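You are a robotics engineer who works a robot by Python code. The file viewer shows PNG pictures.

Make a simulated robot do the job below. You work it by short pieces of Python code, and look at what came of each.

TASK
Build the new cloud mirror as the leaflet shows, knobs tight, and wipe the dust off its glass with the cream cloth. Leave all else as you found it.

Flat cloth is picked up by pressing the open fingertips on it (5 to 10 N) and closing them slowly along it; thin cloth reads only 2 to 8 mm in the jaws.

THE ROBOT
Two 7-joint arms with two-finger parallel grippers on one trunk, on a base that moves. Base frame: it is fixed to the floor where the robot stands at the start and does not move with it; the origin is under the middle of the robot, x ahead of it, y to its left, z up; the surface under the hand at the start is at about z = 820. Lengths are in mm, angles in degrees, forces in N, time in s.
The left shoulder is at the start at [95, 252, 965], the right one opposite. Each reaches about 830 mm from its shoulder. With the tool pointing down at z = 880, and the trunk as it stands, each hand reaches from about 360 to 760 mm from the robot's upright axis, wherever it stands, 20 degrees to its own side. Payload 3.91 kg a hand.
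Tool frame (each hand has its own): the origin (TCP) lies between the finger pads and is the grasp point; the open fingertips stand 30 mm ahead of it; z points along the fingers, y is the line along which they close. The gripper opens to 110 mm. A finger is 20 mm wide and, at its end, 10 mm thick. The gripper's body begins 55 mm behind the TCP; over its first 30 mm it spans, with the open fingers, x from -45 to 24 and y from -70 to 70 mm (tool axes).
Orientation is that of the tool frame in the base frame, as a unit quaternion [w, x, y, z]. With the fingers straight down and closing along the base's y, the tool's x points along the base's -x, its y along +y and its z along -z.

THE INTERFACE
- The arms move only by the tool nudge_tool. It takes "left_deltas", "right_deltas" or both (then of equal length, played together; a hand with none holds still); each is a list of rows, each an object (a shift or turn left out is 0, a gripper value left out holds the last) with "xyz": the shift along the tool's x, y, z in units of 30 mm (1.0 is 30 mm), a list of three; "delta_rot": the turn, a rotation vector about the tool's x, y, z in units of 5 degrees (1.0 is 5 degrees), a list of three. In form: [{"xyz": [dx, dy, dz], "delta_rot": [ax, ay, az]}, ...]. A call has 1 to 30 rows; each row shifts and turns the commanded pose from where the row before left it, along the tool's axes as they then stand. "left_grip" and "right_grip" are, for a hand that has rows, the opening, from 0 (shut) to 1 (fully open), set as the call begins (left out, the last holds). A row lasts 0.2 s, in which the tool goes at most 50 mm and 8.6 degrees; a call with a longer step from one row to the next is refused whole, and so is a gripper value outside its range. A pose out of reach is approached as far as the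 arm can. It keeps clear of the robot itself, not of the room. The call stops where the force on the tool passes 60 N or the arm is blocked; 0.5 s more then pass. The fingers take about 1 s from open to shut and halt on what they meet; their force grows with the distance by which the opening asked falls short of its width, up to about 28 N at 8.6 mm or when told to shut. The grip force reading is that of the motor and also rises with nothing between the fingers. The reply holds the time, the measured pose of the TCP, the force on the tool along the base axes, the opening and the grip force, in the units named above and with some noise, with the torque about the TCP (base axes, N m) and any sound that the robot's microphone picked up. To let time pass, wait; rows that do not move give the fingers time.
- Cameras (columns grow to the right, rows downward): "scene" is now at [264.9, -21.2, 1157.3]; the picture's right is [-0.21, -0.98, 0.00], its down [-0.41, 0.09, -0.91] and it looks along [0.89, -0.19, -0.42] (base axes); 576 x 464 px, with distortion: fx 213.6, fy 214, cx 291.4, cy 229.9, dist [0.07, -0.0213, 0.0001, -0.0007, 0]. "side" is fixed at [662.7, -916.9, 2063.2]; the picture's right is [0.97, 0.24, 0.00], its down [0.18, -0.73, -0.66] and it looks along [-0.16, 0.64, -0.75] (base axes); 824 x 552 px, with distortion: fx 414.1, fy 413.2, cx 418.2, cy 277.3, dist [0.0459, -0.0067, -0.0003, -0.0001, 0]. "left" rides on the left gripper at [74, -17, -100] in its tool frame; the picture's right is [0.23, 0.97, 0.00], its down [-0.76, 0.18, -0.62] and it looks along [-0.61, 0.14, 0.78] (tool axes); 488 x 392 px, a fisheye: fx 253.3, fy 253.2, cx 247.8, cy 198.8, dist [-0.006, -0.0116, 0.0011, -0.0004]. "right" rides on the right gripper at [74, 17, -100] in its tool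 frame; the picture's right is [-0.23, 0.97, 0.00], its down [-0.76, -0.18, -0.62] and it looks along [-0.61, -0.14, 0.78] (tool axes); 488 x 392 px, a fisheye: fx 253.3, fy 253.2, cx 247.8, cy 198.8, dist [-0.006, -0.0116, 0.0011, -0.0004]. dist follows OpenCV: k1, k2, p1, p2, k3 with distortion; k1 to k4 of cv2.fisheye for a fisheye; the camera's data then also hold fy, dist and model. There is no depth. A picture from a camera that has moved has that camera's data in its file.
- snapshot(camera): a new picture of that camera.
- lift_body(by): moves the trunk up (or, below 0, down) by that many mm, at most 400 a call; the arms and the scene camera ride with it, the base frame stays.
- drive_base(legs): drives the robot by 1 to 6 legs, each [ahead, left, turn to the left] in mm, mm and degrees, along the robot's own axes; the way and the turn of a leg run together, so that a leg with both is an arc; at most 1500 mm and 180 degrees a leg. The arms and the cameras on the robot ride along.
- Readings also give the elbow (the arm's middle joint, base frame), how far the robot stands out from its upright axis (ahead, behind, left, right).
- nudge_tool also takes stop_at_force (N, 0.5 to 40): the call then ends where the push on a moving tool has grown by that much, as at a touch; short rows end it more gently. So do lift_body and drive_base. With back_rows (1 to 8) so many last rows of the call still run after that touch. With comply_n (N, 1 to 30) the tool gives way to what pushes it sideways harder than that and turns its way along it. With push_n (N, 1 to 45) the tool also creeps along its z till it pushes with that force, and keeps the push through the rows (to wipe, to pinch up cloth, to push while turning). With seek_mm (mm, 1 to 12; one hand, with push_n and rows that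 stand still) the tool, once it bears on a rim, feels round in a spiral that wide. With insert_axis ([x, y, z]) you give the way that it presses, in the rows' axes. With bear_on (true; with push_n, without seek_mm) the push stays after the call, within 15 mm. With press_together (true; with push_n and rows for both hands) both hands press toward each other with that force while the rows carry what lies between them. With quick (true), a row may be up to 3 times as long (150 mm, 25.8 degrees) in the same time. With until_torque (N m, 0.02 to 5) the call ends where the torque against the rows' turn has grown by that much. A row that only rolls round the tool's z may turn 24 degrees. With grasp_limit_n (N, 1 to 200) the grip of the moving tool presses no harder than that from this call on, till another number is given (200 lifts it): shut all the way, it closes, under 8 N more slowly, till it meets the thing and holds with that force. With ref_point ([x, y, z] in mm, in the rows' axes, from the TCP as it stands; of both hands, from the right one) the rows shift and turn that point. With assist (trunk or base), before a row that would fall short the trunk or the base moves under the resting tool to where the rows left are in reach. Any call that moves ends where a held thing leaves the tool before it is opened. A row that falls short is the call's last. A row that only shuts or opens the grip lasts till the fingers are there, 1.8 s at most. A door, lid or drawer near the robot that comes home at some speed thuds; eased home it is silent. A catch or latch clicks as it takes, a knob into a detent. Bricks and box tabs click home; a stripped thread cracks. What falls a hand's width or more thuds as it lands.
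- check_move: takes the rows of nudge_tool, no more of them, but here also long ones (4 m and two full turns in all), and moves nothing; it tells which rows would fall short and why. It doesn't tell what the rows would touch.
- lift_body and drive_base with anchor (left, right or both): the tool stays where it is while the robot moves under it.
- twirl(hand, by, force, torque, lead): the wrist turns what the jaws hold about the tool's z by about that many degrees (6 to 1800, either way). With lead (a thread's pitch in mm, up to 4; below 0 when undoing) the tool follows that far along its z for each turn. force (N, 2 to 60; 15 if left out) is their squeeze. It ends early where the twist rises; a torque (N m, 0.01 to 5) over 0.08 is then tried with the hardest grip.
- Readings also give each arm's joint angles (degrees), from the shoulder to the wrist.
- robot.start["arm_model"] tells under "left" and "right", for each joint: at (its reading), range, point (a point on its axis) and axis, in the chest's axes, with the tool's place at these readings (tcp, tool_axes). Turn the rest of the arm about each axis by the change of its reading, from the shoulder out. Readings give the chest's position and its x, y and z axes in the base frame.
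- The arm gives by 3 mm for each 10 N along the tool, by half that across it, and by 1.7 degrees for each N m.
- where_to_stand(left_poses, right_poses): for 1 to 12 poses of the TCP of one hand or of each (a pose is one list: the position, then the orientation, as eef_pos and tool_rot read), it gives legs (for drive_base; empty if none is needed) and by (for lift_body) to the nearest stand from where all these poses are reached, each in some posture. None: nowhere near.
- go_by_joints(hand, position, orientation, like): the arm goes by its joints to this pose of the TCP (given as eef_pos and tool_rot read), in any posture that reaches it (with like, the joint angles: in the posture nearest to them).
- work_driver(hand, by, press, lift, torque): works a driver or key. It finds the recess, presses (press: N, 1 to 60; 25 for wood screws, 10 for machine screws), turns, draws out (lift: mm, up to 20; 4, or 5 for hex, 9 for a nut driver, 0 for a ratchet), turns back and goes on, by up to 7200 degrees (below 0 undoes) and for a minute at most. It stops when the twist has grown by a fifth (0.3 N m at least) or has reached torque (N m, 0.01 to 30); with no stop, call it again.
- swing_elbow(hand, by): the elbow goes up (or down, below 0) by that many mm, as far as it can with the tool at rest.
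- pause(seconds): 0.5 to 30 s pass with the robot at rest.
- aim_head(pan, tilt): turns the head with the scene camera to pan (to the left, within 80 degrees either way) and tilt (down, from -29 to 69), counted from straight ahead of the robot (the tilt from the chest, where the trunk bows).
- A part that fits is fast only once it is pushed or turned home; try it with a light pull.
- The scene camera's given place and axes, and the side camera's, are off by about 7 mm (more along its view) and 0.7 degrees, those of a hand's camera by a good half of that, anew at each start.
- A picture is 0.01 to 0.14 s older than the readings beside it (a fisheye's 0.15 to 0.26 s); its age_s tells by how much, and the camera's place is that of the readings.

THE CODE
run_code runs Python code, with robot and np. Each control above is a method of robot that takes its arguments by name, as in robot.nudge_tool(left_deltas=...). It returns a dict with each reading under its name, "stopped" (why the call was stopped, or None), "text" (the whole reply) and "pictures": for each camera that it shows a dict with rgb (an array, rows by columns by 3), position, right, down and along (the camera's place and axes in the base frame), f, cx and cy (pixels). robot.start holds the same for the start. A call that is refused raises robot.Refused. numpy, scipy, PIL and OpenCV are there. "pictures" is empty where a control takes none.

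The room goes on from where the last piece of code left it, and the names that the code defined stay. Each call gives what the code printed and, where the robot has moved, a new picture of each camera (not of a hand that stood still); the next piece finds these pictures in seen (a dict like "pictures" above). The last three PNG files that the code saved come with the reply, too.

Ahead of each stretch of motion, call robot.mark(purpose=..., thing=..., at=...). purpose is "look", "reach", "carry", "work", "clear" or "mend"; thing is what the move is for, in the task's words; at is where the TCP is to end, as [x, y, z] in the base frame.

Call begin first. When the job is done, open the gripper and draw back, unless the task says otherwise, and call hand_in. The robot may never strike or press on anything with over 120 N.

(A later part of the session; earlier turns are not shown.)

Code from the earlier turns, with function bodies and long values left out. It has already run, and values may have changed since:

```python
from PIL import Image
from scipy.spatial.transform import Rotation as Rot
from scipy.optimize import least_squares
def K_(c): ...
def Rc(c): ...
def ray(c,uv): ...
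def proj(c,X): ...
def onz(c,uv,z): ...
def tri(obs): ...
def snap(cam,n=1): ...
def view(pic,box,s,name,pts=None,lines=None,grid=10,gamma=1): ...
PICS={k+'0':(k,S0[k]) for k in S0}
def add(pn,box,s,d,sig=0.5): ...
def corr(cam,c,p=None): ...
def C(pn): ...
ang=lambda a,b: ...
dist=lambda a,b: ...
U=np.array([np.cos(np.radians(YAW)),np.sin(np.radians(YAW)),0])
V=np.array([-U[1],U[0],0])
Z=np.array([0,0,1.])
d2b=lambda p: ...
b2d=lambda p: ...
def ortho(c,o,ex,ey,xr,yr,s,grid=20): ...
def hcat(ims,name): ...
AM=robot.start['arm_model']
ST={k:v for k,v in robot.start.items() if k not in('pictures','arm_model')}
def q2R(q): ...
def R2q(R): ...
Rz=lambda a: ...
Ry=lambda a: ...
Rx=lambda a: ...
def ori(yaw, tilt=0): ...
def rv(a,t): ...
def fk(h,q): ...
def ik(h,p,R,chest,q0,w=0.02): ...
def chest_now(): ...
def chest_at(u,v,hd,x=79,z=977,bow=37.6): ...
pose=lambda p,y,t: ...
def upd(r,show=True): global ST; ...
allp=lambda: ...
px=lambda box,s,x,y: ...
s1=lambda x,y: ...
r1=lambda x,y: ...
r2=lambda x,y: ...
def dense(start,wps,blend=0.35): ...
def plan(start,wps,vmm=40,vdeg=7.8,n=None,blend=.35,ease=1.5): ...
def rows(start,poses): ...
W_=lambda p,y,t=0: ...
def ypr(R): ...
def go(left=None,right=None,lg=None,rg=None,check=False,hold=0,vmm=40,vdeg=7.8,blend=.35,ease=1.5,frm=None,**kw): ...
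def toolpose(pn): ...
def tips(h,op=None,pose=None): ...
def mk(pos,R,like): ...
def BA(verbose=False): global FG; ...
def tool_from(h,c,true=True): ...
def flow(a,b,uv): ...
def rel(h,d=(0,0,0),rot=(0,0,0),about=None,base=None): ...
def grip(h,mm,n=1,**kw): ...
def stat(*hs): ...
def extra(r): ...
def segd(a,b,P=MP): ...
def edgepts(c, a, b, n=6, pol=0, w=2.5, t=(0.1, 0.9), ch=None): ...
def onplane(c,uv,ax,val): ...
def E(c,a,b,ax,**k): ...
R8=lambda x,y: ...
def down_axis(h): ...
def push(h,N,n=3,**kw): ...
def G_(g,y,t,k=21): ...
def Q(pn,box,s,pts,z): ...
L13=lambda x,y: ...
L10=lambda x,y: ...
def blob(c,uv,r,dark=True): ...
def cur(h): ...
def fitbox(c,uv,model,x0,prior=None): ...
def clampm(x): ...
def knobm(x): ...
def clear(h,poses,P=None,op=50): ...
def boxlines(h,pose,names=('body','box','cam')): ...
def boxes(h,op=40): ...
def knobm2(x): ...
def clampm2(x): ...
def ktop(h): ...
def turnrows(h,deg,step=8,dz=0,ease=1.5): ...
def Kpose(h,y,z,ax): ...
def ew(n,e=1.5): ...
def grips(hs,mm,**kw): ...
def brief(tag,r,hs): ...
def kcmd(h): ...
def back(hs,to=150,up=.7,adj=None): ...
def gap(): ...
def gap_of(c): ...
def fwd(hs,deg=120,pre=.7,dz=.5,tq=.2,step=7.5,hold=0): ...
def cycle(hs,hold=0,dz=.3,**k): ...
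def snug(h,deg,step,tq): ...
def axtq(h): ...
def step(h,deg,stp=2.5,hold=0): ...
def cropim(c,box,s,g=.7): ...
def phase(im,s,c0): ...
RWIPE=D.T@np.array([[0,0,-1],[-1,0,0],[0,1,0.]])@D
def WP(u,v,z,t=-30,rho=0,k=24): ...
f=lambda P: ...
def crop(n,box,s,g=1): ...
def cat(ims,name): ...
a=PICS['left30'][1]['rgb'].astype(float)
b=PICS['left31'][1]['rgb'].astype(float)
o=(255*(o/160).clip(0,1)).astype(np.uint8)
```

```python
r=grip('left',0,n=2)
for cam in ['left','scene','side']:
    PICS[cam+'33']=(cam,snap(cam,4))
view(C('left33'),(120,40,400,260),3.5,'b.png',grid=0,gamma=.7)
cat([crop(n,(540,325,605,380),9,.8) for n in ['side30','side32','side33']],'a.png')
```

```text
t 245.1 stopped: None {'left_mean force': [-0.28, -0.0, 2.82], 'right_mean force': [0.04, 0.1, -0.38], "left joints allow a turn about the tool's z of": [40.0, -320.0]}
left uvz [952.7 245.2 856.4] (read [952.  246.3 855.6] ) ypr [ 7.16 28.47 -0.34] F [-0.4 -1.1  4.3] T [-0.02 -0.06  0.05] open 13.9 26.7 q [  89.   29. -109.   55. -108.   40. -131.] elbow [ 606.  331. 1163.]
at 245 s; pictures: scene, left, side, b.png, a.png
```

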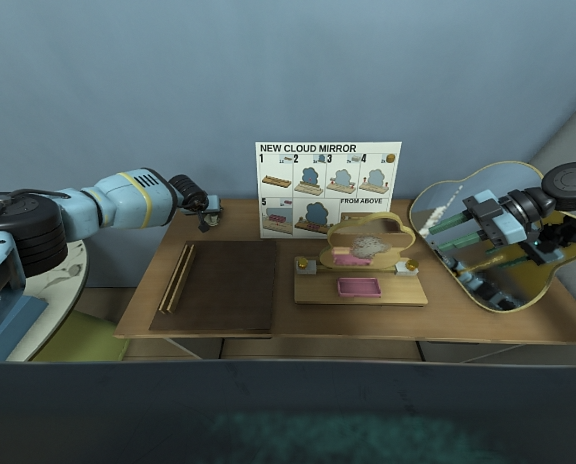

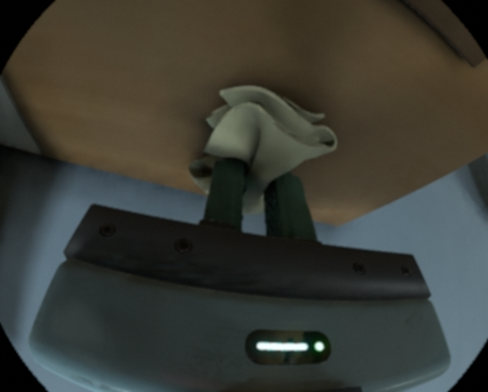

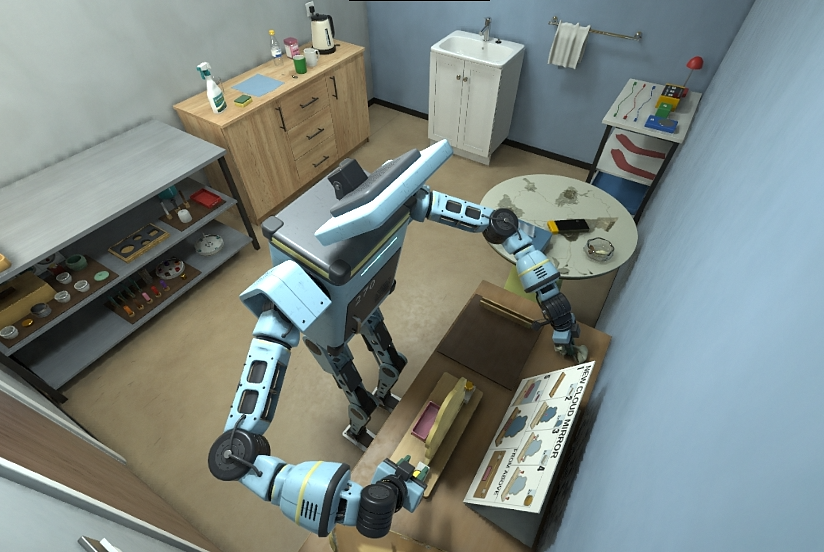

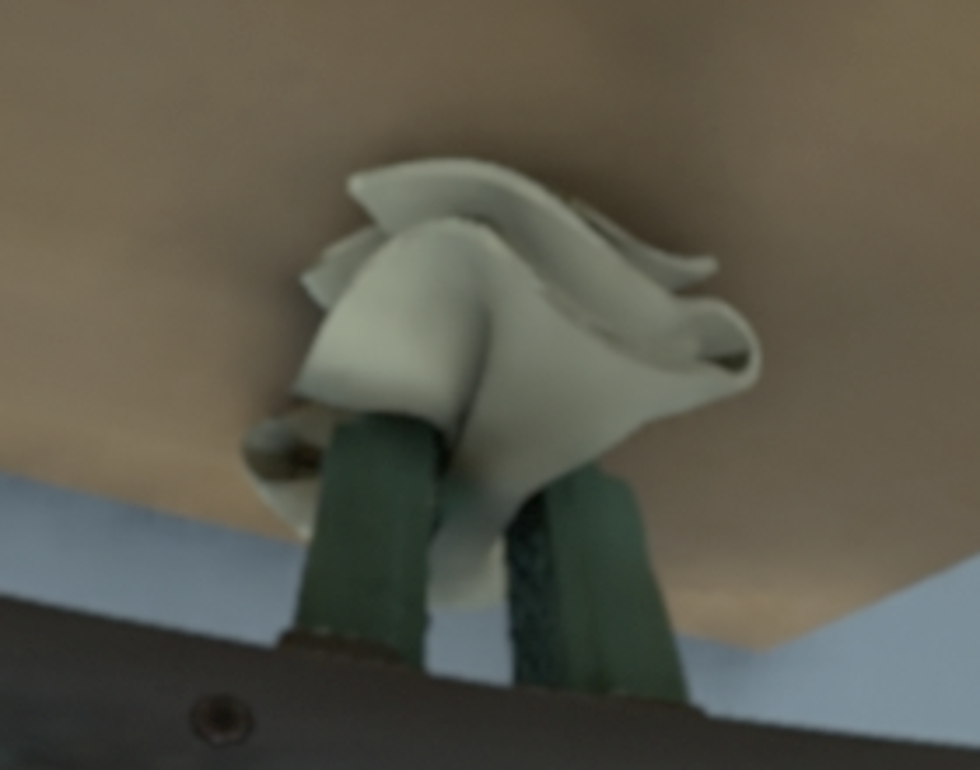

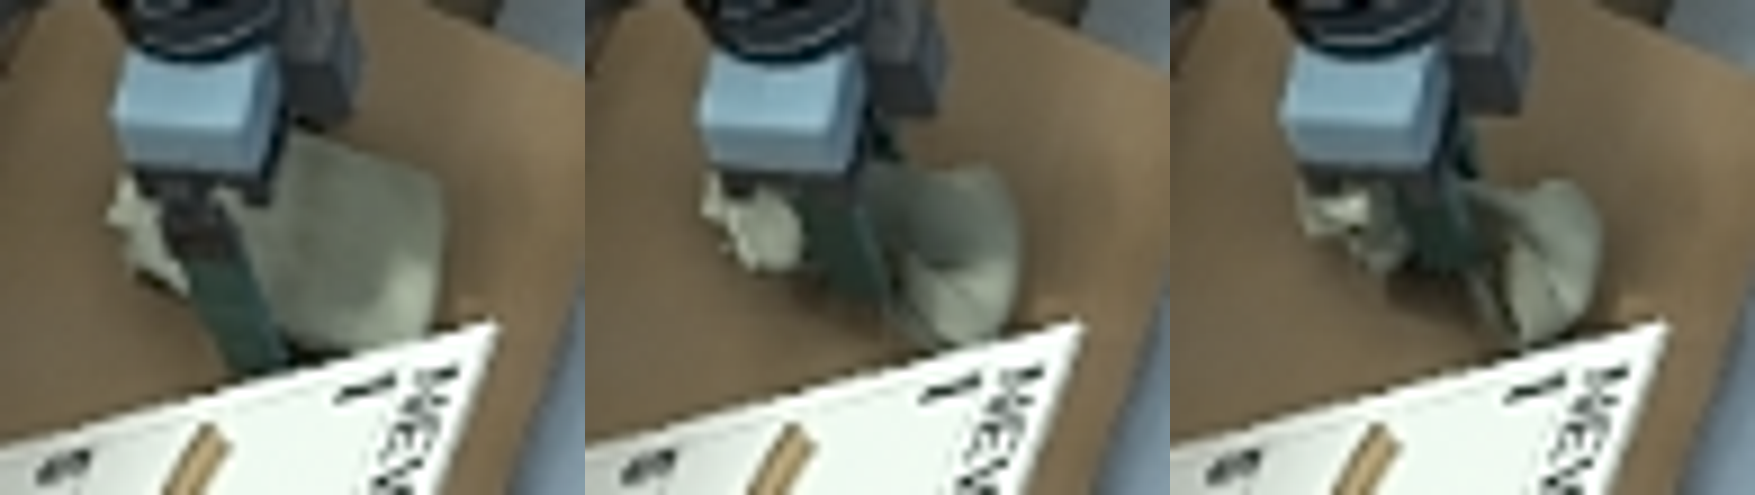

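```python
print(AM['left']['range'])
def WR(t=24,phi=0):
    # phi: lean direction, 0 = to the left, 90 = upward
    return Rot.from_rotvec(np.radians(phi)*U).as_matrix()@RWIPE@ori(0,t)
def WP(g,t=24,phi=0,k=30):
    R=WR(t,phi); return d2b(g)-k*R[:,2],R
ch=chest_now()
for phi in [0,25,45,65,90]:
  for t in [15,25]:
    print('phi',phi,'t',t,'z',b2d(WR(t,phi)[:,2]).round(2),'x',b2d(WR(t,phi)[:,0]).round(2))
    for g in [(722,-190,1010),(722,-190,910),(722,-295,910),(722,-295,1010),(650,-200,990)]:
        q,e,_=ik('left',*WP(g,t,phi),ch,np.array([70,-5,-114,95,-38,-70,15.+phi]))
        print('   ',g,q.round(0),round(e,1))
```

```text
[[ -66.  170.]
 [ -23.  147.]
 [-147.  147.]
 [   2.  144.]
 [-164.  164.]
 [-115.  115.]
 [-172.  172.]]
phi 0 t 15 z [ 0.97 -0.26  0.  ] x [0.26 0.97 0.  ]
    (722, -190, 1010) [ 35.  -0. -74. 103. -59. -67. -20.] 0.0
    (722, -190, 910) [ 31.   0. -76.  87. -71. -61.  -2.] 0.0
    (722, -295, 910) [ 38. -18. -84.  63. -69. -66.   6.] 0.0
    (722, -295, 1010) [ 44. -17. -82.  81. -57. -72. -11.] 0.0
    (650, -200, 990) [ 22.  -2. -76. 105. -71. -66. -21.] 0.0
phi 0 t 25 z [ 0.91 -0.42 -0.  ] x [0.42 0.91 0.  ]
    (722, -190, 1010) [ 40.   7. -76. 108. -50. -60. -19.] 0.0
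    (722, -190, 910) [ 35.   7. -79.  92. -66. -53.  -0.] 0.0
    (722, -295, 910) [ 39. -12. -83.  71. -67. -56.   5.] 0.0
    (722, -295, 1010) [ 46. -10. -82.  88. -52. -63. -12.] 0.0
    (650, -200, 990) [ 24.   4. -76. 110. -63. -57. -23.] 0.0
phi 25 t 15 z [ 0.97 -0.23 -0.11] x [0.26 0.88 0.41]
    (722, -190, 1010) [ 36.  -2. -73. 105. -51. -72. -50.] 0.0
    (722, -190, 910) [ 34.  -0. -78.  91. -60. -66. -33.] 0.1
    (722, -295, 910) [ 39. -19. -83.  66. -59. -68. -25.] 0.0
    (722, -295, 1010) [ 46. -18. -82.  82. -48. -77. -39.] 0.0
    (650, -200, 990) [ 22.  -4. -75. 107. -64. -70. -52.] 0.0
phi 25 t 25 z [ 0.91 -0.38 -0.18] x [0.42 0.82 0.38]
    (722, -190, 1010) [ 40.   3. -73. 111. -37. -69. -53.] 0.0
    (722, -190, 910) [ 40.   6. -82.  97. -47. -62. -34.] 0.1
    (722, -295, 910) [ 41. -12. -83.  76. -49. -61. -31.] 0.0
    (722, -295, 1010) [ 50. -12. -82.  90. -36. -72. -42.] 0.0
    (650, -200, 990) [ 29.   2. -77. 114. -49. -70. -55.] 0.0
phi 45 t 15 z [ 0.97 -0.18 -0.18] x [0.26 0.68 0.68]
    (722, -190, 1010) [ 37.  -5. -73. 105. -48. -78. -72.] 0.0
    (722, -190, 910) [ 39.  -1. -83.  91. -51. -75. -53.] 0.1
    (722, -295, 910) [ 40. -20. -83.  66. -53. -72. -47.] 0.0
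    (722, -295, 1010) [ 48. -20. -82.  81. -43. -82. -60.] 0.0
    (650, -200, 990) [ 22.  -7. -75. 107. -61. -75. -75.] 0.0
phi 45 t 25 z [ 0.91 -0.3  -0.3 ] x [0.42 0.64 0.64]
    (722, -190, 1010) [ 66.   3. -92. 110. -17. -90. -51.] 0.0
    (722, -190, 910) [ 52.   4. -92.  98. -32. -77. -49.] 0.0
    (722, -295, 910) [ 44. -15. -83.  76. -40. -69. -54.] 0.0
    (722, -295, 1010) [ 55. -16. -83.  89. -27. -82. -61.] 0.0
    (650, -200, 990) [ 32.  -2. -78. 114. -43. -82. -76.] 0.0
phi 65 t 15 z [ 0.97 -0.11 -0.23] x [0.26 0.41 0.88]
    (722, -190, 1010) [ 60.  -5. -90. 103. -28. -99. -74.] 0.2
    (722, -190, 910) [ 45.  -4. -88.  90. -43. -84. -70.] 0.0
    (722, -295, 910) [ 47. -23. -89.  64. -42. -81. -64.] 0.7
    (722, -295, 1010) [ 53. -23. -84.  78. -37. -89. -77.] 0.1
    (650, -200, 990) [  94.  -22. -123.  105.   14. -115.  -27.] 0.1
phi 65 t 25 z [ 0.91 -0.18 -0.38] x [0.42 0.38 0.82]
    (722, -190, 1010) [  78.   -3.  -98.  107.   -2. -100.  -60.] 0.0
    (722, -190, 910) [ 54.  -1. -91.  96. -25. -86. -69.] 0.0
    (722, -295, 910) [ 46. -20. -84.  72. -34. -78. -73.] 0.0
    (722, -295, 1010) [ 59. -21. -84.  84. -21. -91. -78.] 0.1
    (650, -200, 990) [  70.   -8. -102.  110.  -10. -109.  -60.] 0.1
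phi 90 t 15 z [ 0.97  0.   -0.26] x [ 0.26 -0.    0.97]
    (722, -190, 1010) [  65.   -9.  -94.   98.  -22. -107.  -93.] 0.2
    (722, -190, 910) [ 45.  -8. -87.  86. -43. -90. -94.] 0.2
    (722, -295, 910) [ 48. -23. -90.  65. -39. -85. -89.] 17.6
    (722, -295, 1010) [ 60. -23. -90.  78. -27. -96. -95.] 16.5
    (650, -200, 990) [  93.  -23. -120.  102.   19. -115.  -52.] 11.1
phi 90 t 25 z [ 0.91  0.   -0.42] x [ 0.42 -0.    0.91]
    (722, -190, 1010) [  86.  -11. -103.  100.   12. -108.  -73.] 0.0
    (722, -190, 910) [ 61.  -8. -97.  89. -15. -99. -85.] 0.0
    (722, -295, 910) [ 53. -23. -90.  68. -24. -88. -91.] 16.1
    (722, -295, 1010) [ 68. -23. -90.  80.  -9. -99. -92.] 17.4
    (650, -200, 990) [  90.  -20. -112.  103.   21. -115.  -59.] 0.1
at 245 s; pictures: none, as the robot has not moved
```

```python
ch=chest_now()
def FK(h,q,ch=None):
    cp,cR=ch or chest_now(); a,b,pts,_=fk(h,q); return cp+cR@a,cR@b
def JP(h,q,ch=None):
    cp,cR=ch or chest_now(); return cp+fk(h,q)[2]@cR.T
q0=np.array(ST['left_joint angles'])
p0,R0_=cur('left'); a,b=FK('left',q0); print('fk err',b2d(a-p0).round(1),np.degrees(Rot.from_matrix(b@R0_.T).magnitude()))
_,_,pts,ax=fk('left',[0,0,0,0,0,0,0]); print(ax.round(2)); print(pts.round(0)); print(fk('left',[0]*7)[:2])
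L1=rel('left',(-40,0,90))
q1,e,_=ik('left',*L1,ch,q0,w=0.001); print(q1.round(0),e)
SO=WP((665,-195,995),25,0)
for qq in [[70,-5,-114,95,-38,-80,15],[50,5,-90,105,-45,-65,-5]]:
    q2,e,el=ik('left',*SO,ch,np.array(qq,float),w=0.001); print(q2.round(0),e,b2d(el[3]).round(0))
    for s in np.linspace(0,1,11):
        q=q1+(q2-q1)*s; p,R=FK('left',q); print('  ',round(s,1),b2d(p+30*R[:,2]).round(0),b2d(R[:,2]).round(2),b2d(JP('left',q)[3]).round(0))
```

```text
fk err [-0.2  0.3  0.1] 0.1356477163394451
[[ 0. -1.  0.]
 [ 1.  0. -0.]
 [ 0.  0.  1.]
 [ 0. -1.  0.]
 [ 0.  0.  1.]
 [ 0. -1.  0.]
 [ 0.  0.  1.]]
[[  20.  182.    0.]
 [  20.  252.    0.]
 [  20.  252. -100.]
 [  50.  252. -333.]
 [  20.  252. -431.]
 [  20.  252. -640.]
 [  20.  252. -695.]]
(array([  19.93,  251.92, -830.11]), array([[-1., -0., -0.],
       [ 0.,  1., -0.],
       [ 0., -0., -1.]]))
[  93.   42.  -98.   80. -118.   56. -125.] 1.1132116118540799e-05
[  55.    6. -100.  111.  -48.  -82.   -4.] 0.0005098317387209315 [534. 199. 994.]
   0.0 [927. 247. 920.] [ 0.47  0.05 -0.88] [ 572.  395. 1195.]
   0.1 [906. 131. 894.] [ 0.46 -0.26 -0.85] [ 580.  378. 1175.]
   0.2 [870.  24. 889.] [ 0.41 -0.54 -0.73] [ 586.  360. 1154.]
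   0.3 [827. -65. 903.] [ 0.35 -0.76 -0.55] [ 589.  341. 1132.]
   0.4 [ 786. -133.  931.] [ 0.32 -0.89 -0.33] [ 589.  322. 1111.]
   0.5 [ 753. -180.  964.] [ 0.34 -0.93 -0.11] [ 586.  303. 1089.]
   0.6 [ 729. -206.  994.] [ 0.42 -0.9   0.08] [ 581.  282. 1068.]
   0.7 [ 713. -217. 1015.] [ 0.54 -0.82  0.19] [ 573.  262. 1047.]
   0.8 [ 701. -216. 1022.] [ 0.69 -0.7   0.21] [ 562.  241. 1028.]
   0.9 [ 686. -208. 1014.] [ 0.82 -0.56  0.14] [ 550.  220. 1010.]
   1.0 [ 665. -195.  995.] [ 0.91 -0.42  0.  ] [534. 199. 994.]
[ 37.   7. -84. 111. -57. -66. -17.] 0.0012046310201997662 [454. 202. 940.]
   0.0 [927. 247. 920.] [ 0.47  0.05 -0.88] [ 572.  395. 1195.]
   0.1 [900. 133. 884.] [ 0.45 -0.25 -0.86] [ 578.  378. 1167.]
   0.2 [859.  27. 871.] [ 0.38 -0.53 -0.76] [ 580.  360. 1138.]
   0.3 [812. -63. 879.] [ 0.32 -0.74 -0.59] [ 578.  342. 1109.]
   0.4 [ 768. -134.  904.] [ 0.29 -0.88 -0.37] [ 571.  323. 1080.]
   0.5 [ 732. -183.  938.] [ 0.31 -0.94 -0.14] [ 561.  304. 1051.]
   0.6 [ 707. -211.  972.] [ 0.39 -0.92  0.05] [ 546.  284. 1024.]
   0.7 [ 693. -222.  999.] [ 0.52 -0.83  0.18] [528. 264. 999.]
   0.8 [ 686. -220. 1013.] [ 0.67 -0.71  0.21] [506. 243. 976.]
   0.9 [ 678. -209. 1011.] [ 0.81 -0.56  0.15] [481. 222. 956.]
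   1.0 [ 665. -195.  995.] [ 0.91 -0.42  0.  ] [454. 202. 940.]
at 245 s; pictures: none, as the robot has not moved
```

```python
from scipy.interpolate import CubicSpline, PchipInterpolator
def wrist_path(qa,qb,tips,ss,wr,N=200,h='left',k=30):
    # tips: desk points at ss ; wr: function s-> blend factors for (q5,q6,q7)
    cs=PchipInterpolator(ss,np.array(tips,float)); ch=chest_now(); out=[];Q=[]; q=np.array(qa,float)
    for s in np.linspace(0,1,N):
        w=qa[4:]+(qb[4:]-qa[4:])*np.array(wr(s)); t=d2b(cs(s)); q3=qa[2]+(qb[2]-qa[2])*s
        def f(x):
            p,R=FK(h,np.r_[x,w],ch); return np.r_[p+k*R[:,2]-t,(x[2]-q3)]
        x=least_squares(f,q[:4]).x; q=np.r_[x,w]; Q.append(q); out.append(FK(h,q,ch))
    return out,np.array(Q)
def resample(P,vmm=40,vdeg=7.8,n=None,ease=1.5):
    c=np.r_[0,np.cumsum([max(np.linalg.norm(b[0]-a[0])/vmm,np.degrees(Rot.from_matrix(b[1]@a[1].T).magnitude())/vdeg)+1e-9 for a,b in zip(P,P[1:])])]
    def W(n):
        k=np.arange(n)+.5; return np.minimum(1,np.minimum(k,n-k)/ease+.15)
    if n is None:
        n=1
        while W(n).sum()<c[-1]: n+=1
    w=W(n); s=np.cumsum(w)/w.sum()*c[-1]; idx=[int(np.argmin(abs(c-x))) for x in s]
    return [P[i] for i in idx],idx
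tip0=b2d(p0+30*R0_[:,2]); print(tip0)
SO=WP((660,-190,1000),25,0)
qb,e,el=ik('left',*SO,ch,np.array([55,6,-100,111,-48,-82,-4.]),w=0.001); print(qb.round(0))
tips=[tip0,tip0+(-12,0,45),(830,205,950),(690,60,990),(660,-190,1000)]
ss=[0,.08,.33,.62,1]
sm=lambda s,a,b:(lambda x:x*x*(3-2*x))(np.clip((s-a)/(b-a),0,1))
P,Qs=wrist_path(q0,qb,tips,ss,lambda s:(sm(s,.05,1),sm(s,.1,1),sm(s,.05,1)))
PP,idx=resample(P)
for (p,R),i in zip(PP,idx): print(b2d(p+30*R[:,2]).round(0),b2d(R[:,2]).round(2),'cam',b2d(p+R@[74,-17,-100]).round(0),Qs[i].round(0),b2d(JP('left',Qs[i])[3]).round(0))
print(len(PP),robot.check_move(left_deltas=rows(cur('left'),PP))['text'])
```

```text
[966.91 246.76 830.01]
[ 49.   8. -95. 113. -51. -78. -10.]
[964. 247. 849.] [ 0.49  0.02 -0.87] cam [838. 219. 927.] [  91.   32. -109.   60. -108.   40. -131.] [ 599.  347. 1174.]
[948. 246. 885.] [ 0.5  -0.06 -0.86] cam [820. 227. 963.] [  94.   39. -108.   71. -108.   40. -130.] [ 581.  382. 1196.]
[923. 240. 907.] [ 0.51 -0.15 -0.85] cam [795. 229. 986.] [  96.   46. -107.   80. -106.   39. -126.] [ 559.  412. 1207.]
[898. 232. 921.] [ 0.52 -0.25 -0.82] cam [ 770.  227. 1001.] [  96.   52. -106.   88. -104.   36. -122.] [ 537.  436. 1211.]
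[877. 225. 931.] [ 0.52 -0.33 -0.79] cam [ 750.  224. 1013.] [  96.   56. -106.   93. -102.   32. -118.] [ 518.  452. 1213.]
[859. 218. 939.] [ 0.53 -0.39 -0.75] cam [ 734.  220. 1022.] [  95.   59. -105.   98. -100.   29. -114.] [ 501.  464. 1212.]
[845. 212. 944.] [ 0.54 -0.45 -0.71] cam [ 721.  217. 1029.] [  95.   62. -105.  101.  -99.   25. -110.] [ 488.  473. 1211.]
[829. 205. 950.] [ 0.55 -0.51 -0.66] cam [ 707.  214. 1038.] [  93.   65. -104.  104.  -96.   21. -105.] [ 473.  482. 1209.]
[816. 197. 955.] [ 0.56 -0.55 -0.62] cam [ 696.  210. 1045.] [  92.   67. -104.  107.  -94.   17. -101.] [ 462.  488. 1207.]
[805. 190. 959.] [ 0.57 -0.59 -0.58] cam [ 687.  207. 1051.] [  90.   69. -104.  109.  -93.   14.  -98.] [ 453.  492. 1205.]
[790. 180. 963.] [ 0.58 -0.63 -0.52] cam [ 676.  203. 1059.] [  88.   70. -103.  112.  -91.    9.  -93.] [ 443.  496. 1202.]
[778. 171. 967.] [ 0.58 -0.66 -0.48] cam [ 667.  199. 1064.] [  86.   71. -103.  114.  -89.    6.  -90.] [ 437.  498. 1200.]
[766. 161. 970.] [ 0.59 -0.68 -0.43] cam [ 659.  196. 1069.] [  84.   72. -103.  116.  -87.    2.  -86.] [ 431.  500. 1197.]
[755. 151. 973.] [ 0.6  -0.7  -0.39] cam [ 651.  192. 1074.] [  82.   73. -102.  118.  -85.   -2.  -82.] [ 427.  501. 1193.]
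[743. 140. 976.] [ 0.6  -0.72 -0.34] cam [ 643.  189. 1078.] [  80.   73. -102.  120.  -84.   -5.  -79.] [ 424.  502. 1189.]
[732. 129. 979.] [ 0.61 -0.74 -0.29] cam [ 637.  186. 1081.] [  78.   73. -102.  122.  -82.   -9.  -75.] [ 422.  502. 1185.]
[722. 117. 982.] [ 0.62 -0.74 -0.25] cam [ 631.  182. 1082.] [  75.   72. -102.  124.  -80.  -13.  -71.] [ 422.  500. 1179.]
[713. 105. 984.] [ 0.63 -0.75 -0.21] cam [ 627.  179. 1083.] [  73.   71. -101.  125.  -78.  -17.  -67.] [ 424.  498. 1172.]
[705.  93. 986.] [ 0.64 -0.75 -0.17] cam [ 623.  176. 1082.] [  71.   70. -101.  127.  -76.  -21.  -63.] [ 426.  495. 1164.]
[700.  84. 987.] [ 0.65 -0.74 -0.14] cam [ 621.  173. 1080.] [  69.   69. -101.  128.  -75.  -24.  -60.] [ 429.  492. 1157.]
[694.  73. 989.] [ 0.67 -0.73 -0.1 ] cam [ 619.  169. 1077.] [  67.   67. -101.  129.  -73.  -28.  -56.] [ 434.  488. 1148.]
[690.  61. 990.] [ 0.69 -0.72 -0.07] cam [ 618.  164. 1072.] [  65.   65. -100.  129.  -71.  -32.  -53.] [ 440.  481. 1137.]
[687.  50. 991.] [ 0.71 -0.7  -0.04] cam [ 618.  159. 1067.] [  63.   62. -100.  130.  -70.  -36.  -49.] [ 446.  474. 1125.]
[685.  38. 992.] [ 0.73 -0.69 -0.02] cam [ 617.  153. 1060.] [  61.   60. -100.  130.  -68.  -40.  -45.] [ 453.  465. 1113.]
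[682.  26. 993.] [ 0.75 -0.66  0.  ] cam [ 615.  146. 1053.] [ 60.  57. -99. 130. -66. -43. -42.] [ 459.  456. 1100.]
[679.  11. 994.] [ 0.77 -0.64  0.02] cam [ 613.  136. 1044.] [ 58.  53. -99. 130. -64. -48. -38.] [ 467.  442. 1085.]
[677.  -1. 994.] [ 0.79 -0.62  0.03] cam [ 610.  127. 1037.] [ 57.  50. -99. 130. -63. -51. -34.] [ 473.  430. 1072.]
[674. -17. 995.] [ 0.81 -0.59  0.04] cam [ 607.  114. 1028.] [ 56.  46. -98. 130. -61. -55. -31.] [ 480.  413. 1057.]
[672. -33. 996.] [ 0.83 -0.56  0.04] cam [ 603.   99. 1020.] [ 54.  42. -98. 130. -59. -59. -27.] [ 486.  394. 1042.]
[669. -52. 997.] [ 0.85 -0.53  0.04] cam [ 597.   79. 1010.] [ 53.  37. -98. 129. -57. -63. -23.] [ 493.  371. 1027.]
[666. -72. 998.] [ 0.86 -0.5   0.03] cam [ 592.   58. 1003.] [ 52.  32. -97. 127. -56. -67. -19.] [ 499.  346. 1013.]
[664. -96. 999.] [ 0.88 -0.48  0.02] cam [586.  33. 995.] [ 51.  27. -97. 125. -54. -71. -16.] [ 504.  316. 1000.]
[ 662. -131.  999.] [ 0.89 -0.45  0.01] cam [579.  -6. 988.] [ 50.  19. -96. 121. -52. -75. -12.] [509. 272. 986.]
[ 660. -171. 1000.] [ 0.9  -0.43  0.  ] cam [574. -49. 984.] [ 49.  11. -95. 116. -51. -77. -10.] [510. 226. 976.]
[ 660. -190. 1000.] [ 0.91 -0.42  0.  ] cam [573. -68. 983.] [ 49.   8. -95. 113. -51. -78. -10.] [510. 207. 974.]
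Traceback (most recent call last):
  File "code91", line 29, in <module>
    print(len(PP),robot.check_move(left_deltas=rows(cur('left'),PP))['text'])
                  ~~~~~~~~~~~~~~~~^^^^^^^^^^^^^^^^^^^^^^^^^^^^^^^^^^
Refused: the rows must be a list of 1 to 30 entries
at 245 s; pictures: none, as the robot has not moved
```

```python
def WR(t=20,rho=45,up=0):
    # hand leans t deg to the left; camera rho deg to the right of straight up
    R=RWIPE@ori(0,t)          # camera to the left
    return R@Rot.from_rotvec([0,0,np.radians(90+rho)]).as_matrix()
def WP(g,t=20,rho=45,k=30):
    R=WR(t,rho); return d2b(g)-k*R[:,2],R
print('x',b2d(WR()[:,0]).round(2),'y',b2d(WR()[:,1]).round(2),'z',b2d(WR()[:,2]).round(2))
SO=WP((660,-190,1000))
qb,e,el=ik('left',*SO,ch,np.array([55,6,-100,111,-48,-82,-140.]),w=0.001); print(qb.round(0),e)
for g in [(722,-190,1010),(722,-190,910),(722,-295,910),(722,-295,1010)]:
    q,e,_=ik('left',*WP(g),ch,qb); print('   ',g,q.round(0),round(e,1))
tips=[tip0,tip0+(-12,0,45),(840,195,945),(705,50,985),(660,-190,1000)]
ss=[0,.08,.33,.62,1]
P,Qs=wrist_path(q0,qb,tips,ss,lambda s:(sm(s,.05,1),sm(s,.1,1),sm(s,.05,1)))
PP,idx=resample(P)
for (p,R),i in zip(PP,idx): print(b2d(p+30*R[:,2]).round(0),b2d(R[:,2]).round(2),'cam',b2d(p+R@[74,-17,-100]).round(0),Qs[i].round(0),b2d(JP('left',Qs[i])[3]).round(0))
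print(len(PP),robot.check_move(left_deltas=rows(cur('left'),PP))['text'])
```

```text
x [-0.24 -0.66  0.71] y [-0.24 -0.66 -0.71] z [ 0.94 -0.34 -0.  ]
[  45.    5.  -92.  110.  -55.  -80. -147.] 0.0005706853651255955
    (722, -190, 1010) [  56.    5.  -92.  106.  -45.  -79. -141.] 0.0
    (722, -190, 910) [  40.    4.  -86.   90.  -63.  -64. -132.] 0.0
    (722, -295, 910) [  41.  -15.  -87.   67.  -64.  -64. -128.] 0.0
    (722, -295, 1010) [  55.  -13.  -91.   84.  -46.  -76. -140.] 0.0
[964. 247. 849.] [ 0.49  0.02 -0.87] cam [838. 219. 927.] [  91.   32. -109.   60. -108.   40. -131.] [ 599.  347. 1174.]
[948. 246. 885.] [ 0.5  -0.06 -0.86] cam [820. 229. 962.] [  94.   39. -107.   71. -108.   40. -131.] [ 581.  382. 1195.]
[918. 235. 910.] [ 0.51 -0.18 -0.84] cam [788. 234. 985.] [  96.   47. -106.   82. -106.   38. -132.] [ 554.  417. 1206.]
[889. 222. 925.] [ 0.52 -0.3  -0.8 ] cam [757. 235. 997.] [  95.   53. -105.   90. -103.   33. -133.] [ 529.  442. 1209.]
[862. 208. 936.] [ 0.54 -0.42 -0.73] cam [ 729.  233. 1002.] [  94.   59. -104.   97. -100.   27. -134.] [ 505.  461. 1207.]
[839. 195. 945.] [ 0.55 -0.51 -0.66] cam [ 705.  228. 1004.] [  92.   63. -103.  102.  -97.   21. -135.] [ 485.  474. 1204.]
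[819. 181. 953.] [ 0.57 -0.58 -0.58] cam [ 683.  221. 1004.] [  89.   65. -103.  106.  -94.   14. -136.] [ 469.  483. 1200.]
[797. 164. 960.] [ 0.58 -0.65 -0.49] cam [ 661.  209. 1004.] [  86.   68. -102.  110.  -91.    7. -136.] [ 455.  489. 1194.]
[775. 144. 966.] [ 0.59 -0.7  -0.4 ] cam [ 637.  192. 1003.] [  82.   69. -101.  114.  -88.   -0. -137.] [ 445.  493. 1187.]
[754. 123. 972.] [ 0.61 -0.74 -0.3 ] cam [ 615.  172. 1003.] [  78.   69. -101.  118.  -84.   -8. -138.] [ 440.  493. 1177.]
[736. 103. 976.] [ 0.63 -0.75 -0.21] cam [ 597.  152. 1003.] [  73.   68. -100.  121.  -81.  -15. -139.] [ 439.  491. 1166.]
[722.  83. 980.] [ 0.65 -0.75 -0.14] cam [ 581.  130. 1004.] [  69.   66.  -99.  123.  -78.  -22. -140.] [ 442.  485. 1151.]
[710.  62. 983.] [ 0.68 -0.73 -0.07] cam [ 568.  106. 1006.] [  65.   63.  -99.  125.  -75.  -29. -141.] [ 448.  477. 1134.]
[702.  40. 986.] [ 0.72 -0.69 -0.  ] cam [ 558.   78. 1009.] [  61.   59.  -98.  126.  -72.  -37. -142.] [ 456.  462. 1110.]
[695.  20. 988.] [ 0.76 -0.65  0.04] cam [ 550.   53. 1013.] [  58.   54.  -98.  127.  -69.  -44. -143.] [ 465.  445. 1088.]
[688.  -4. 991.] [ 0.8  -0.6   0.07] cam [ 543.   24. 1020.] [  55.   48.  -97.  127.  -66.  -51. -144.] [ 473.  422. 1062.]
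[681. -28. 993.] [ 0.83 -0.55  0.08] cam [ 536.   -6. 1027.] [  53.   42.  -96.  127.  -64.  -58. -145.] [ 481.  394. 1037.]
[674. -59. 995.] [ 0.87 -0.48  0.08] cam [ 531.  -42. 1038.] [  50.   34.  -95.  126.  -61.  -65. -146.] [ 488.  354. 1010.]
[668. -94. 997.] [ 0.9  -0.42  0.05] cam [ 527.  -82. 1049.] [  48.   25.  -94.  123.  -58.  -72. -146.] [492. 307. 986.]
[ 663. -131.  999.] [ 0.92 -0.38  0.03] cam [ 524. -122. 1057.] [  46.   17.  -93.  119.  -56.  -77. -147.] [494. 258. 971.]
[ 660. -172. 1000.] [ 0.94 -0.35  0.01] cam [ 524. -165. 1063.] [  45.    8.  -92.  113.  -55.  -80. -147.] [492. 209. 962.]
[ 660. -190. 1000.] [ 0.94 -0.34  0.  ] cam [ 524. -183. 1064.] [  45.    5.  -92.  110.  -55.  -80. -147.] [490. 189. 960.]
22 left hand would fall short: row 18, 19, 20, 21, 22 (row 18: the arm would meet the robot's body; short by 33.0 mm and 8.0 degrees; another posture of the arm reaches the last pose; with assist the robot looks for a place from which the rows are in reach)
at 245 s; pictures: scene, side
```

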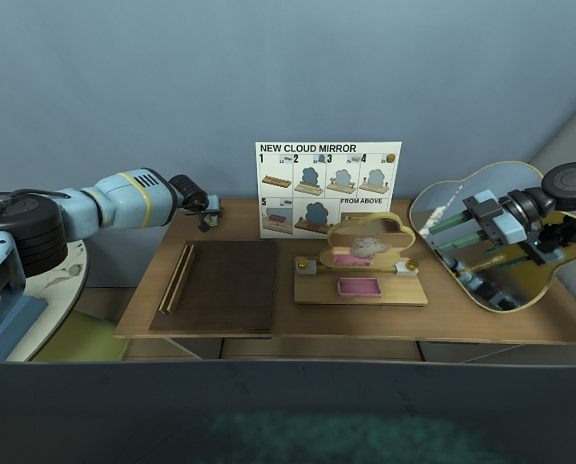

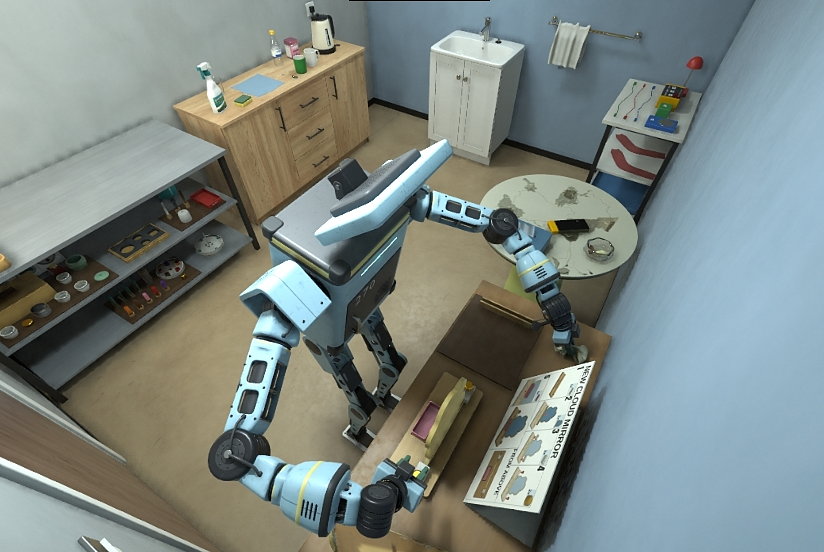

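```python
SL=cur('left')
def tryp(t,rho,end,mid,mid0=(840,195,945),show=False,a6=.1,vdeg=7.8):
    SO=WP(end,t,rho)
    qb,e,el=ik('left',*SO,ch,np.array([55,6,-100,111,-48,-72,-95.-rho]),w=0.001)
    tips=[tip0,tip0+(-12,0,45),mid0,mid,end]
    P,Qs=wrist_path(q0,qb,tips,[0,.08,.33,.62,1],lambda s:(sm(s,.05,1),sm(s,a6,1),sm(s,.05,1)),N=120)
    PP,idx=resample(P,vmm=36,vdeg=vdeg-.8)
    if show:
        for (p,R),i in zip(PP,idx): print(b2d(p+30*R[:,2]).round(0),b2d(R[:,2]).round(2),'cam',b2d(p+R@[74,-17,-100]).round(0),Qs[i].round(0),b2d(JP('left',Qs[i])[3]).round(0))
    print(t,rho,end,mid,qb.round(0),len(PP),robot.check_move(left_deltas=rows(SL,PP))['text']); return PP
for t in [20,30,40]:
    for rho in [45,0]:
        tryp(t,rho,(680,-190,1000),(720,50,985))
```

```text
20 45 (680, -190, 1000) (720, 50, 985) [  47.    5.  -91.  109.  -52.  -79. -146.] 24 every row is in reach
20 0 (680, -190, 1000) (720, 50, 985) [  43.    5.  -87.  109.  -55.  -75. -103.] 28 every row is in reach
30 45 (680, -190, 1000) (720, 50, 985) [  56.   11.  -97.  113.  -46.  -73. -140.] 24 every row is in reach
30 0 (680, -190, 1000) (720, 50, 985) [ 52.  11. -93. 113. -48. -70. -97.] 28 every row is in reach
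40 45 (680, -190, 1000) (720, 50, 985) [  62.   16. -100.  115.  -44.  -63. -134.] 23 every row is in reach
40 0 (680, -190, 1000) (720, 50, 985) [ 60.  16. -98. 115. -45. -61. -90.] 28 every row is in reach
at 245 s; pictures: scene, side
```

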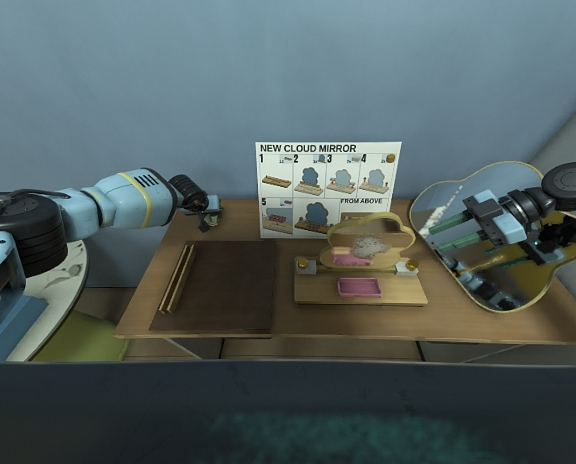

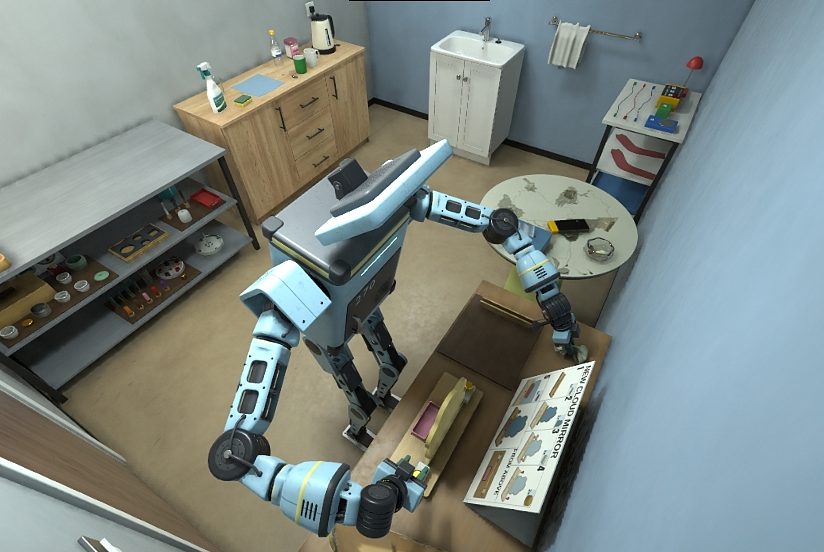

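```python
print(boxes('left',14))
def WR(t=20,rho=0,up=10):
    R=ori(-t,90-up)   # camera under
    return R@Rot.from_rotvec([0,0,np.radians(180+rho)]).as_matrix()
def WP(g,t=20,rho=0,up=10,k=30):
    R=WR(t,rho,up); return d2b(g)-k*R[:,2],R
print([b2d(WR(20,20,10)[:,i]).round(2) for i in range(3)])
def gridpts(u,v,z,s=6): return [(a,b,z) for a in np.arange(u[0],u[1]+1,s) for b in np.arange(v[0],v[1]+1,s)]
OB=np.array([d2b(p) for p in gridpts((639,775),(-407,-57),842)+gridpts((653,701),(-286,-177),861)+gridpts((719,749),(-95,-65),886)+gridpts((719,749),(-398,-368),886)+gridpts((562,640),(-400,100),822,10)])
for t,rho,up in [(20,0,0),(20,0,10),(20,20,10),(20,0,15),(20,20,15),(25,45,15),(20,20,20)]:
    ps=[WP(g,t,rho,up) for g in [(718,-200,915),(718,-240,915),(718,-290,915),(718,-290,1010),(718,-195,1010)]]
    print(t,rho,up,clear('left',ps,OB,14))
    for p in ps[2:]:
        q,e,_=ik('left',*p,ch,np.array([55,6,-100,111,-48,-72,-95.-rho])); print('     ',q.round(0),round(e,1))
ortho(C('scene33'),d2b((728.5,0,0)),V,Z,(-100,-370),(1090,840),4).save('a.png')
```

```text
{'body': ((-24, -66, -105), (24, 66, -55)), 'box': ((-45, -17, -105), (-24, 17, -55)), 'wrist': ((-50, -50, -245), (50, 50, -110)), 'cam': ((62, -33, -128), (98, -3, -93)), 'fingers': ((-10, -24.0, -55), (10, 24.0, 30))}
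[array([ 0.04, -0.38,  0.93]), array([-0.38, -0.86, -0.34]), array([ 0.93, -0.34, -0.17])]
20 0 0 {'body': 30, 'box': 13, 'wrist': 42, 'cam': 123, 'fingers': 44}
      [ 38. -14. -84.  70. -67. -62. -86.] 0.0
      [  46.  -12.  -84.   86.  -53.  -69. -101.] 0.0
      [  40.    3.  -79.  105.  -53.  -67. -107.] 0.0
20 0 10 {'body': 45, 'box': 29, 'wrist': 63, 'cam': 139, 'fingers': 45}
      [ 42. -13. -84.  77. -50. -65. -97.] 0.0
      [  51.  -13.  -84.   90.  -37.  -77. -107.] 0.0
      [  46.    2.  -80.  109.  -38.  -76. -113.] 0.0
20 20 10 {'body': 44, 'box': 30, 'wrist': 54, 'cam': 141, 'fingers': 37}
      [  44.  -13.  -87.   77.  -48.  -67. -116.] 0.0
      [  55.  -13.  -88.   90.  -34.  -79. -123.] 0.0
      [  53.    3.  -86.  109.  -34.  -81. -127.] 0.0
20 0 15 {'body': 53, 'box': 37, 'wrist': 71, 'cam': 147, 'fingers': 45}
      [  44.  -13.  -85.   79.  -41.  -69. -101.] 0.0
      [  55.  -13.  -85.   91.  -28.  -81. -107.] 0.0
      [  50.    2.  -80.  110.  -30.  -81. -114.] 0.0
20 20 15 {'body': 51, 'box': 38, 'wrist': 68, 'cam': 148, 'fingers': 38}
      [  47.  -13.  -88.   79.  -38.  -70. -118.] 0.0
      [  60.  -13.  -89.   91.  -24.  -83. -123.] 0.0
      [  58.    3.  -87.  110.  -25.  -85. -126.] 0.0
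25 45 15 {'body': 39, 'box': 36, 'wrist': 61, 'cam': 139, 'fingers': 32}
      [  56.  -10.  -96.   82.  -30.  -71. -137.] 0.0
      [  73.  -11.  -98.   94.  -13.  -82. -137.] 0.0
      [  77.    5. -102.  112.  -14.  -85. -134.] 0.0
20 20 20 {'body': 58, 'box': 46, 'wrist': 81, 'cam': 155, 'fingers': 38}
      [  51.  -13.  -89.   81.  -29.  -74. -120.] 0.0
      [  66.  -14.  -90.   92.  -14.  -86. -121.] 0.0
      [  65.    2.  -90.  111.  -15.  -89. -123.] 0.0
at 245 s; pictures: a.png
```

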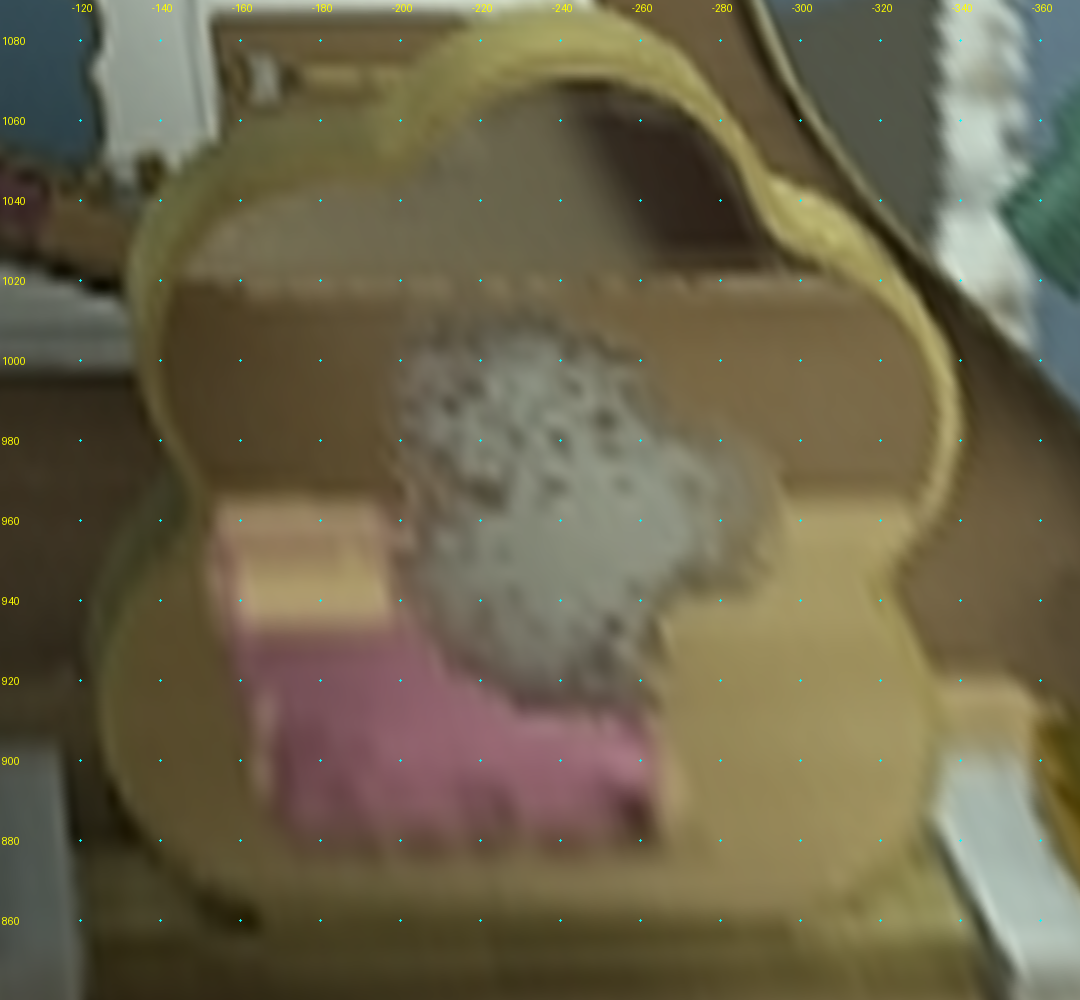

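```python
def tryp(t,rho,up,end,mid,mid0=(840,195,945),show=False,a6=.1,vdeg=7.4,tail=True):
    SO=WP(end,t,rho,up)
    qb,e,el=ik('left',*SO,ch,np.array([55,6,-95,111,-38,-78,-105.-rho]),w=0.001)
    tips=[tip0,tip0+(-12,0,45),mid0,mid,end]
    P,Qs=wrist_path(q0,qb,tips,[0,.08,.33,.62,1],lambda s:(sm(s,.05,1),sm(s,a6,1),sm(s,.05,1)),N=240)
    PP,idx=resample(P,vmm=38,vdeg=vdeg)
    if show:
        for (p,R),i in zip(PP,idx): print(b2d(p+30*R[:,2]).round(0),b2d(R[:,2]).round(2),'cam',b2d(p+R@[74,-17,-100]).round(0),Qs[i].round(0),b2d(JP('left',Qs[i])[3]).round(0))
    T=[WP(g,t,rho,up) for g in [(718,-195,1010),(718,-295,1000),(718,-295,915),(718,-195,915)]][:30-len(PP)] if tail else []
    print(t,rho,up,end,mid,qb.round(0),len(PP),len(T),robot.check_move(left_deltas=rows(SL,PP+T))['text']); return PP
for t,rho in [(20,15),(22,20),(25,20)]:
    PP=tryp(t,rho,10,(672,-165,1005),(715,50,985))
    print(clear('left',PP,op=14))
RG=W_((734.5,-340,1016),90,45)
go(right=[RG],check=True);
```

```text
20 15 10 (672, -165, 1005) (715, 50, 985) [  44.    7.  -85.  118.  -41.  -82. -128.] 25 4 left hand would fall short: row 28 (row 28: the arm would meet the robot's body; short by 10.0 mm and 0.0 degrees; another posture of the arm reaches the last pose; with assist the robot looks for a place from which the rows are in reach)
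{'body': 125, 'box': 132, 'wrist': 180, 'cam': 168, 'fingers': 46}
22 20 10 (672, -165, 1005) (715, 50, 985) [  46.    9.  -86.  119.  -39.  -81. -131.] 25 4 every row is in reach
{'body': 124, 'box': 130, 'wrist': 179, 'cam': 168, 'fingers': 46}
25 20 10 (672, -165, 1005) (715, 50, 985) [  49.   11.  -88.  121.  -37.  -79. -129.] 25 4 every row is in reach
{'body': 122, 'box': 128, 'wrist': 177, 'cam': 167, 'fingers': 45}
3 rows: every row is in reach
at 245 s; pictures: scene, side
```

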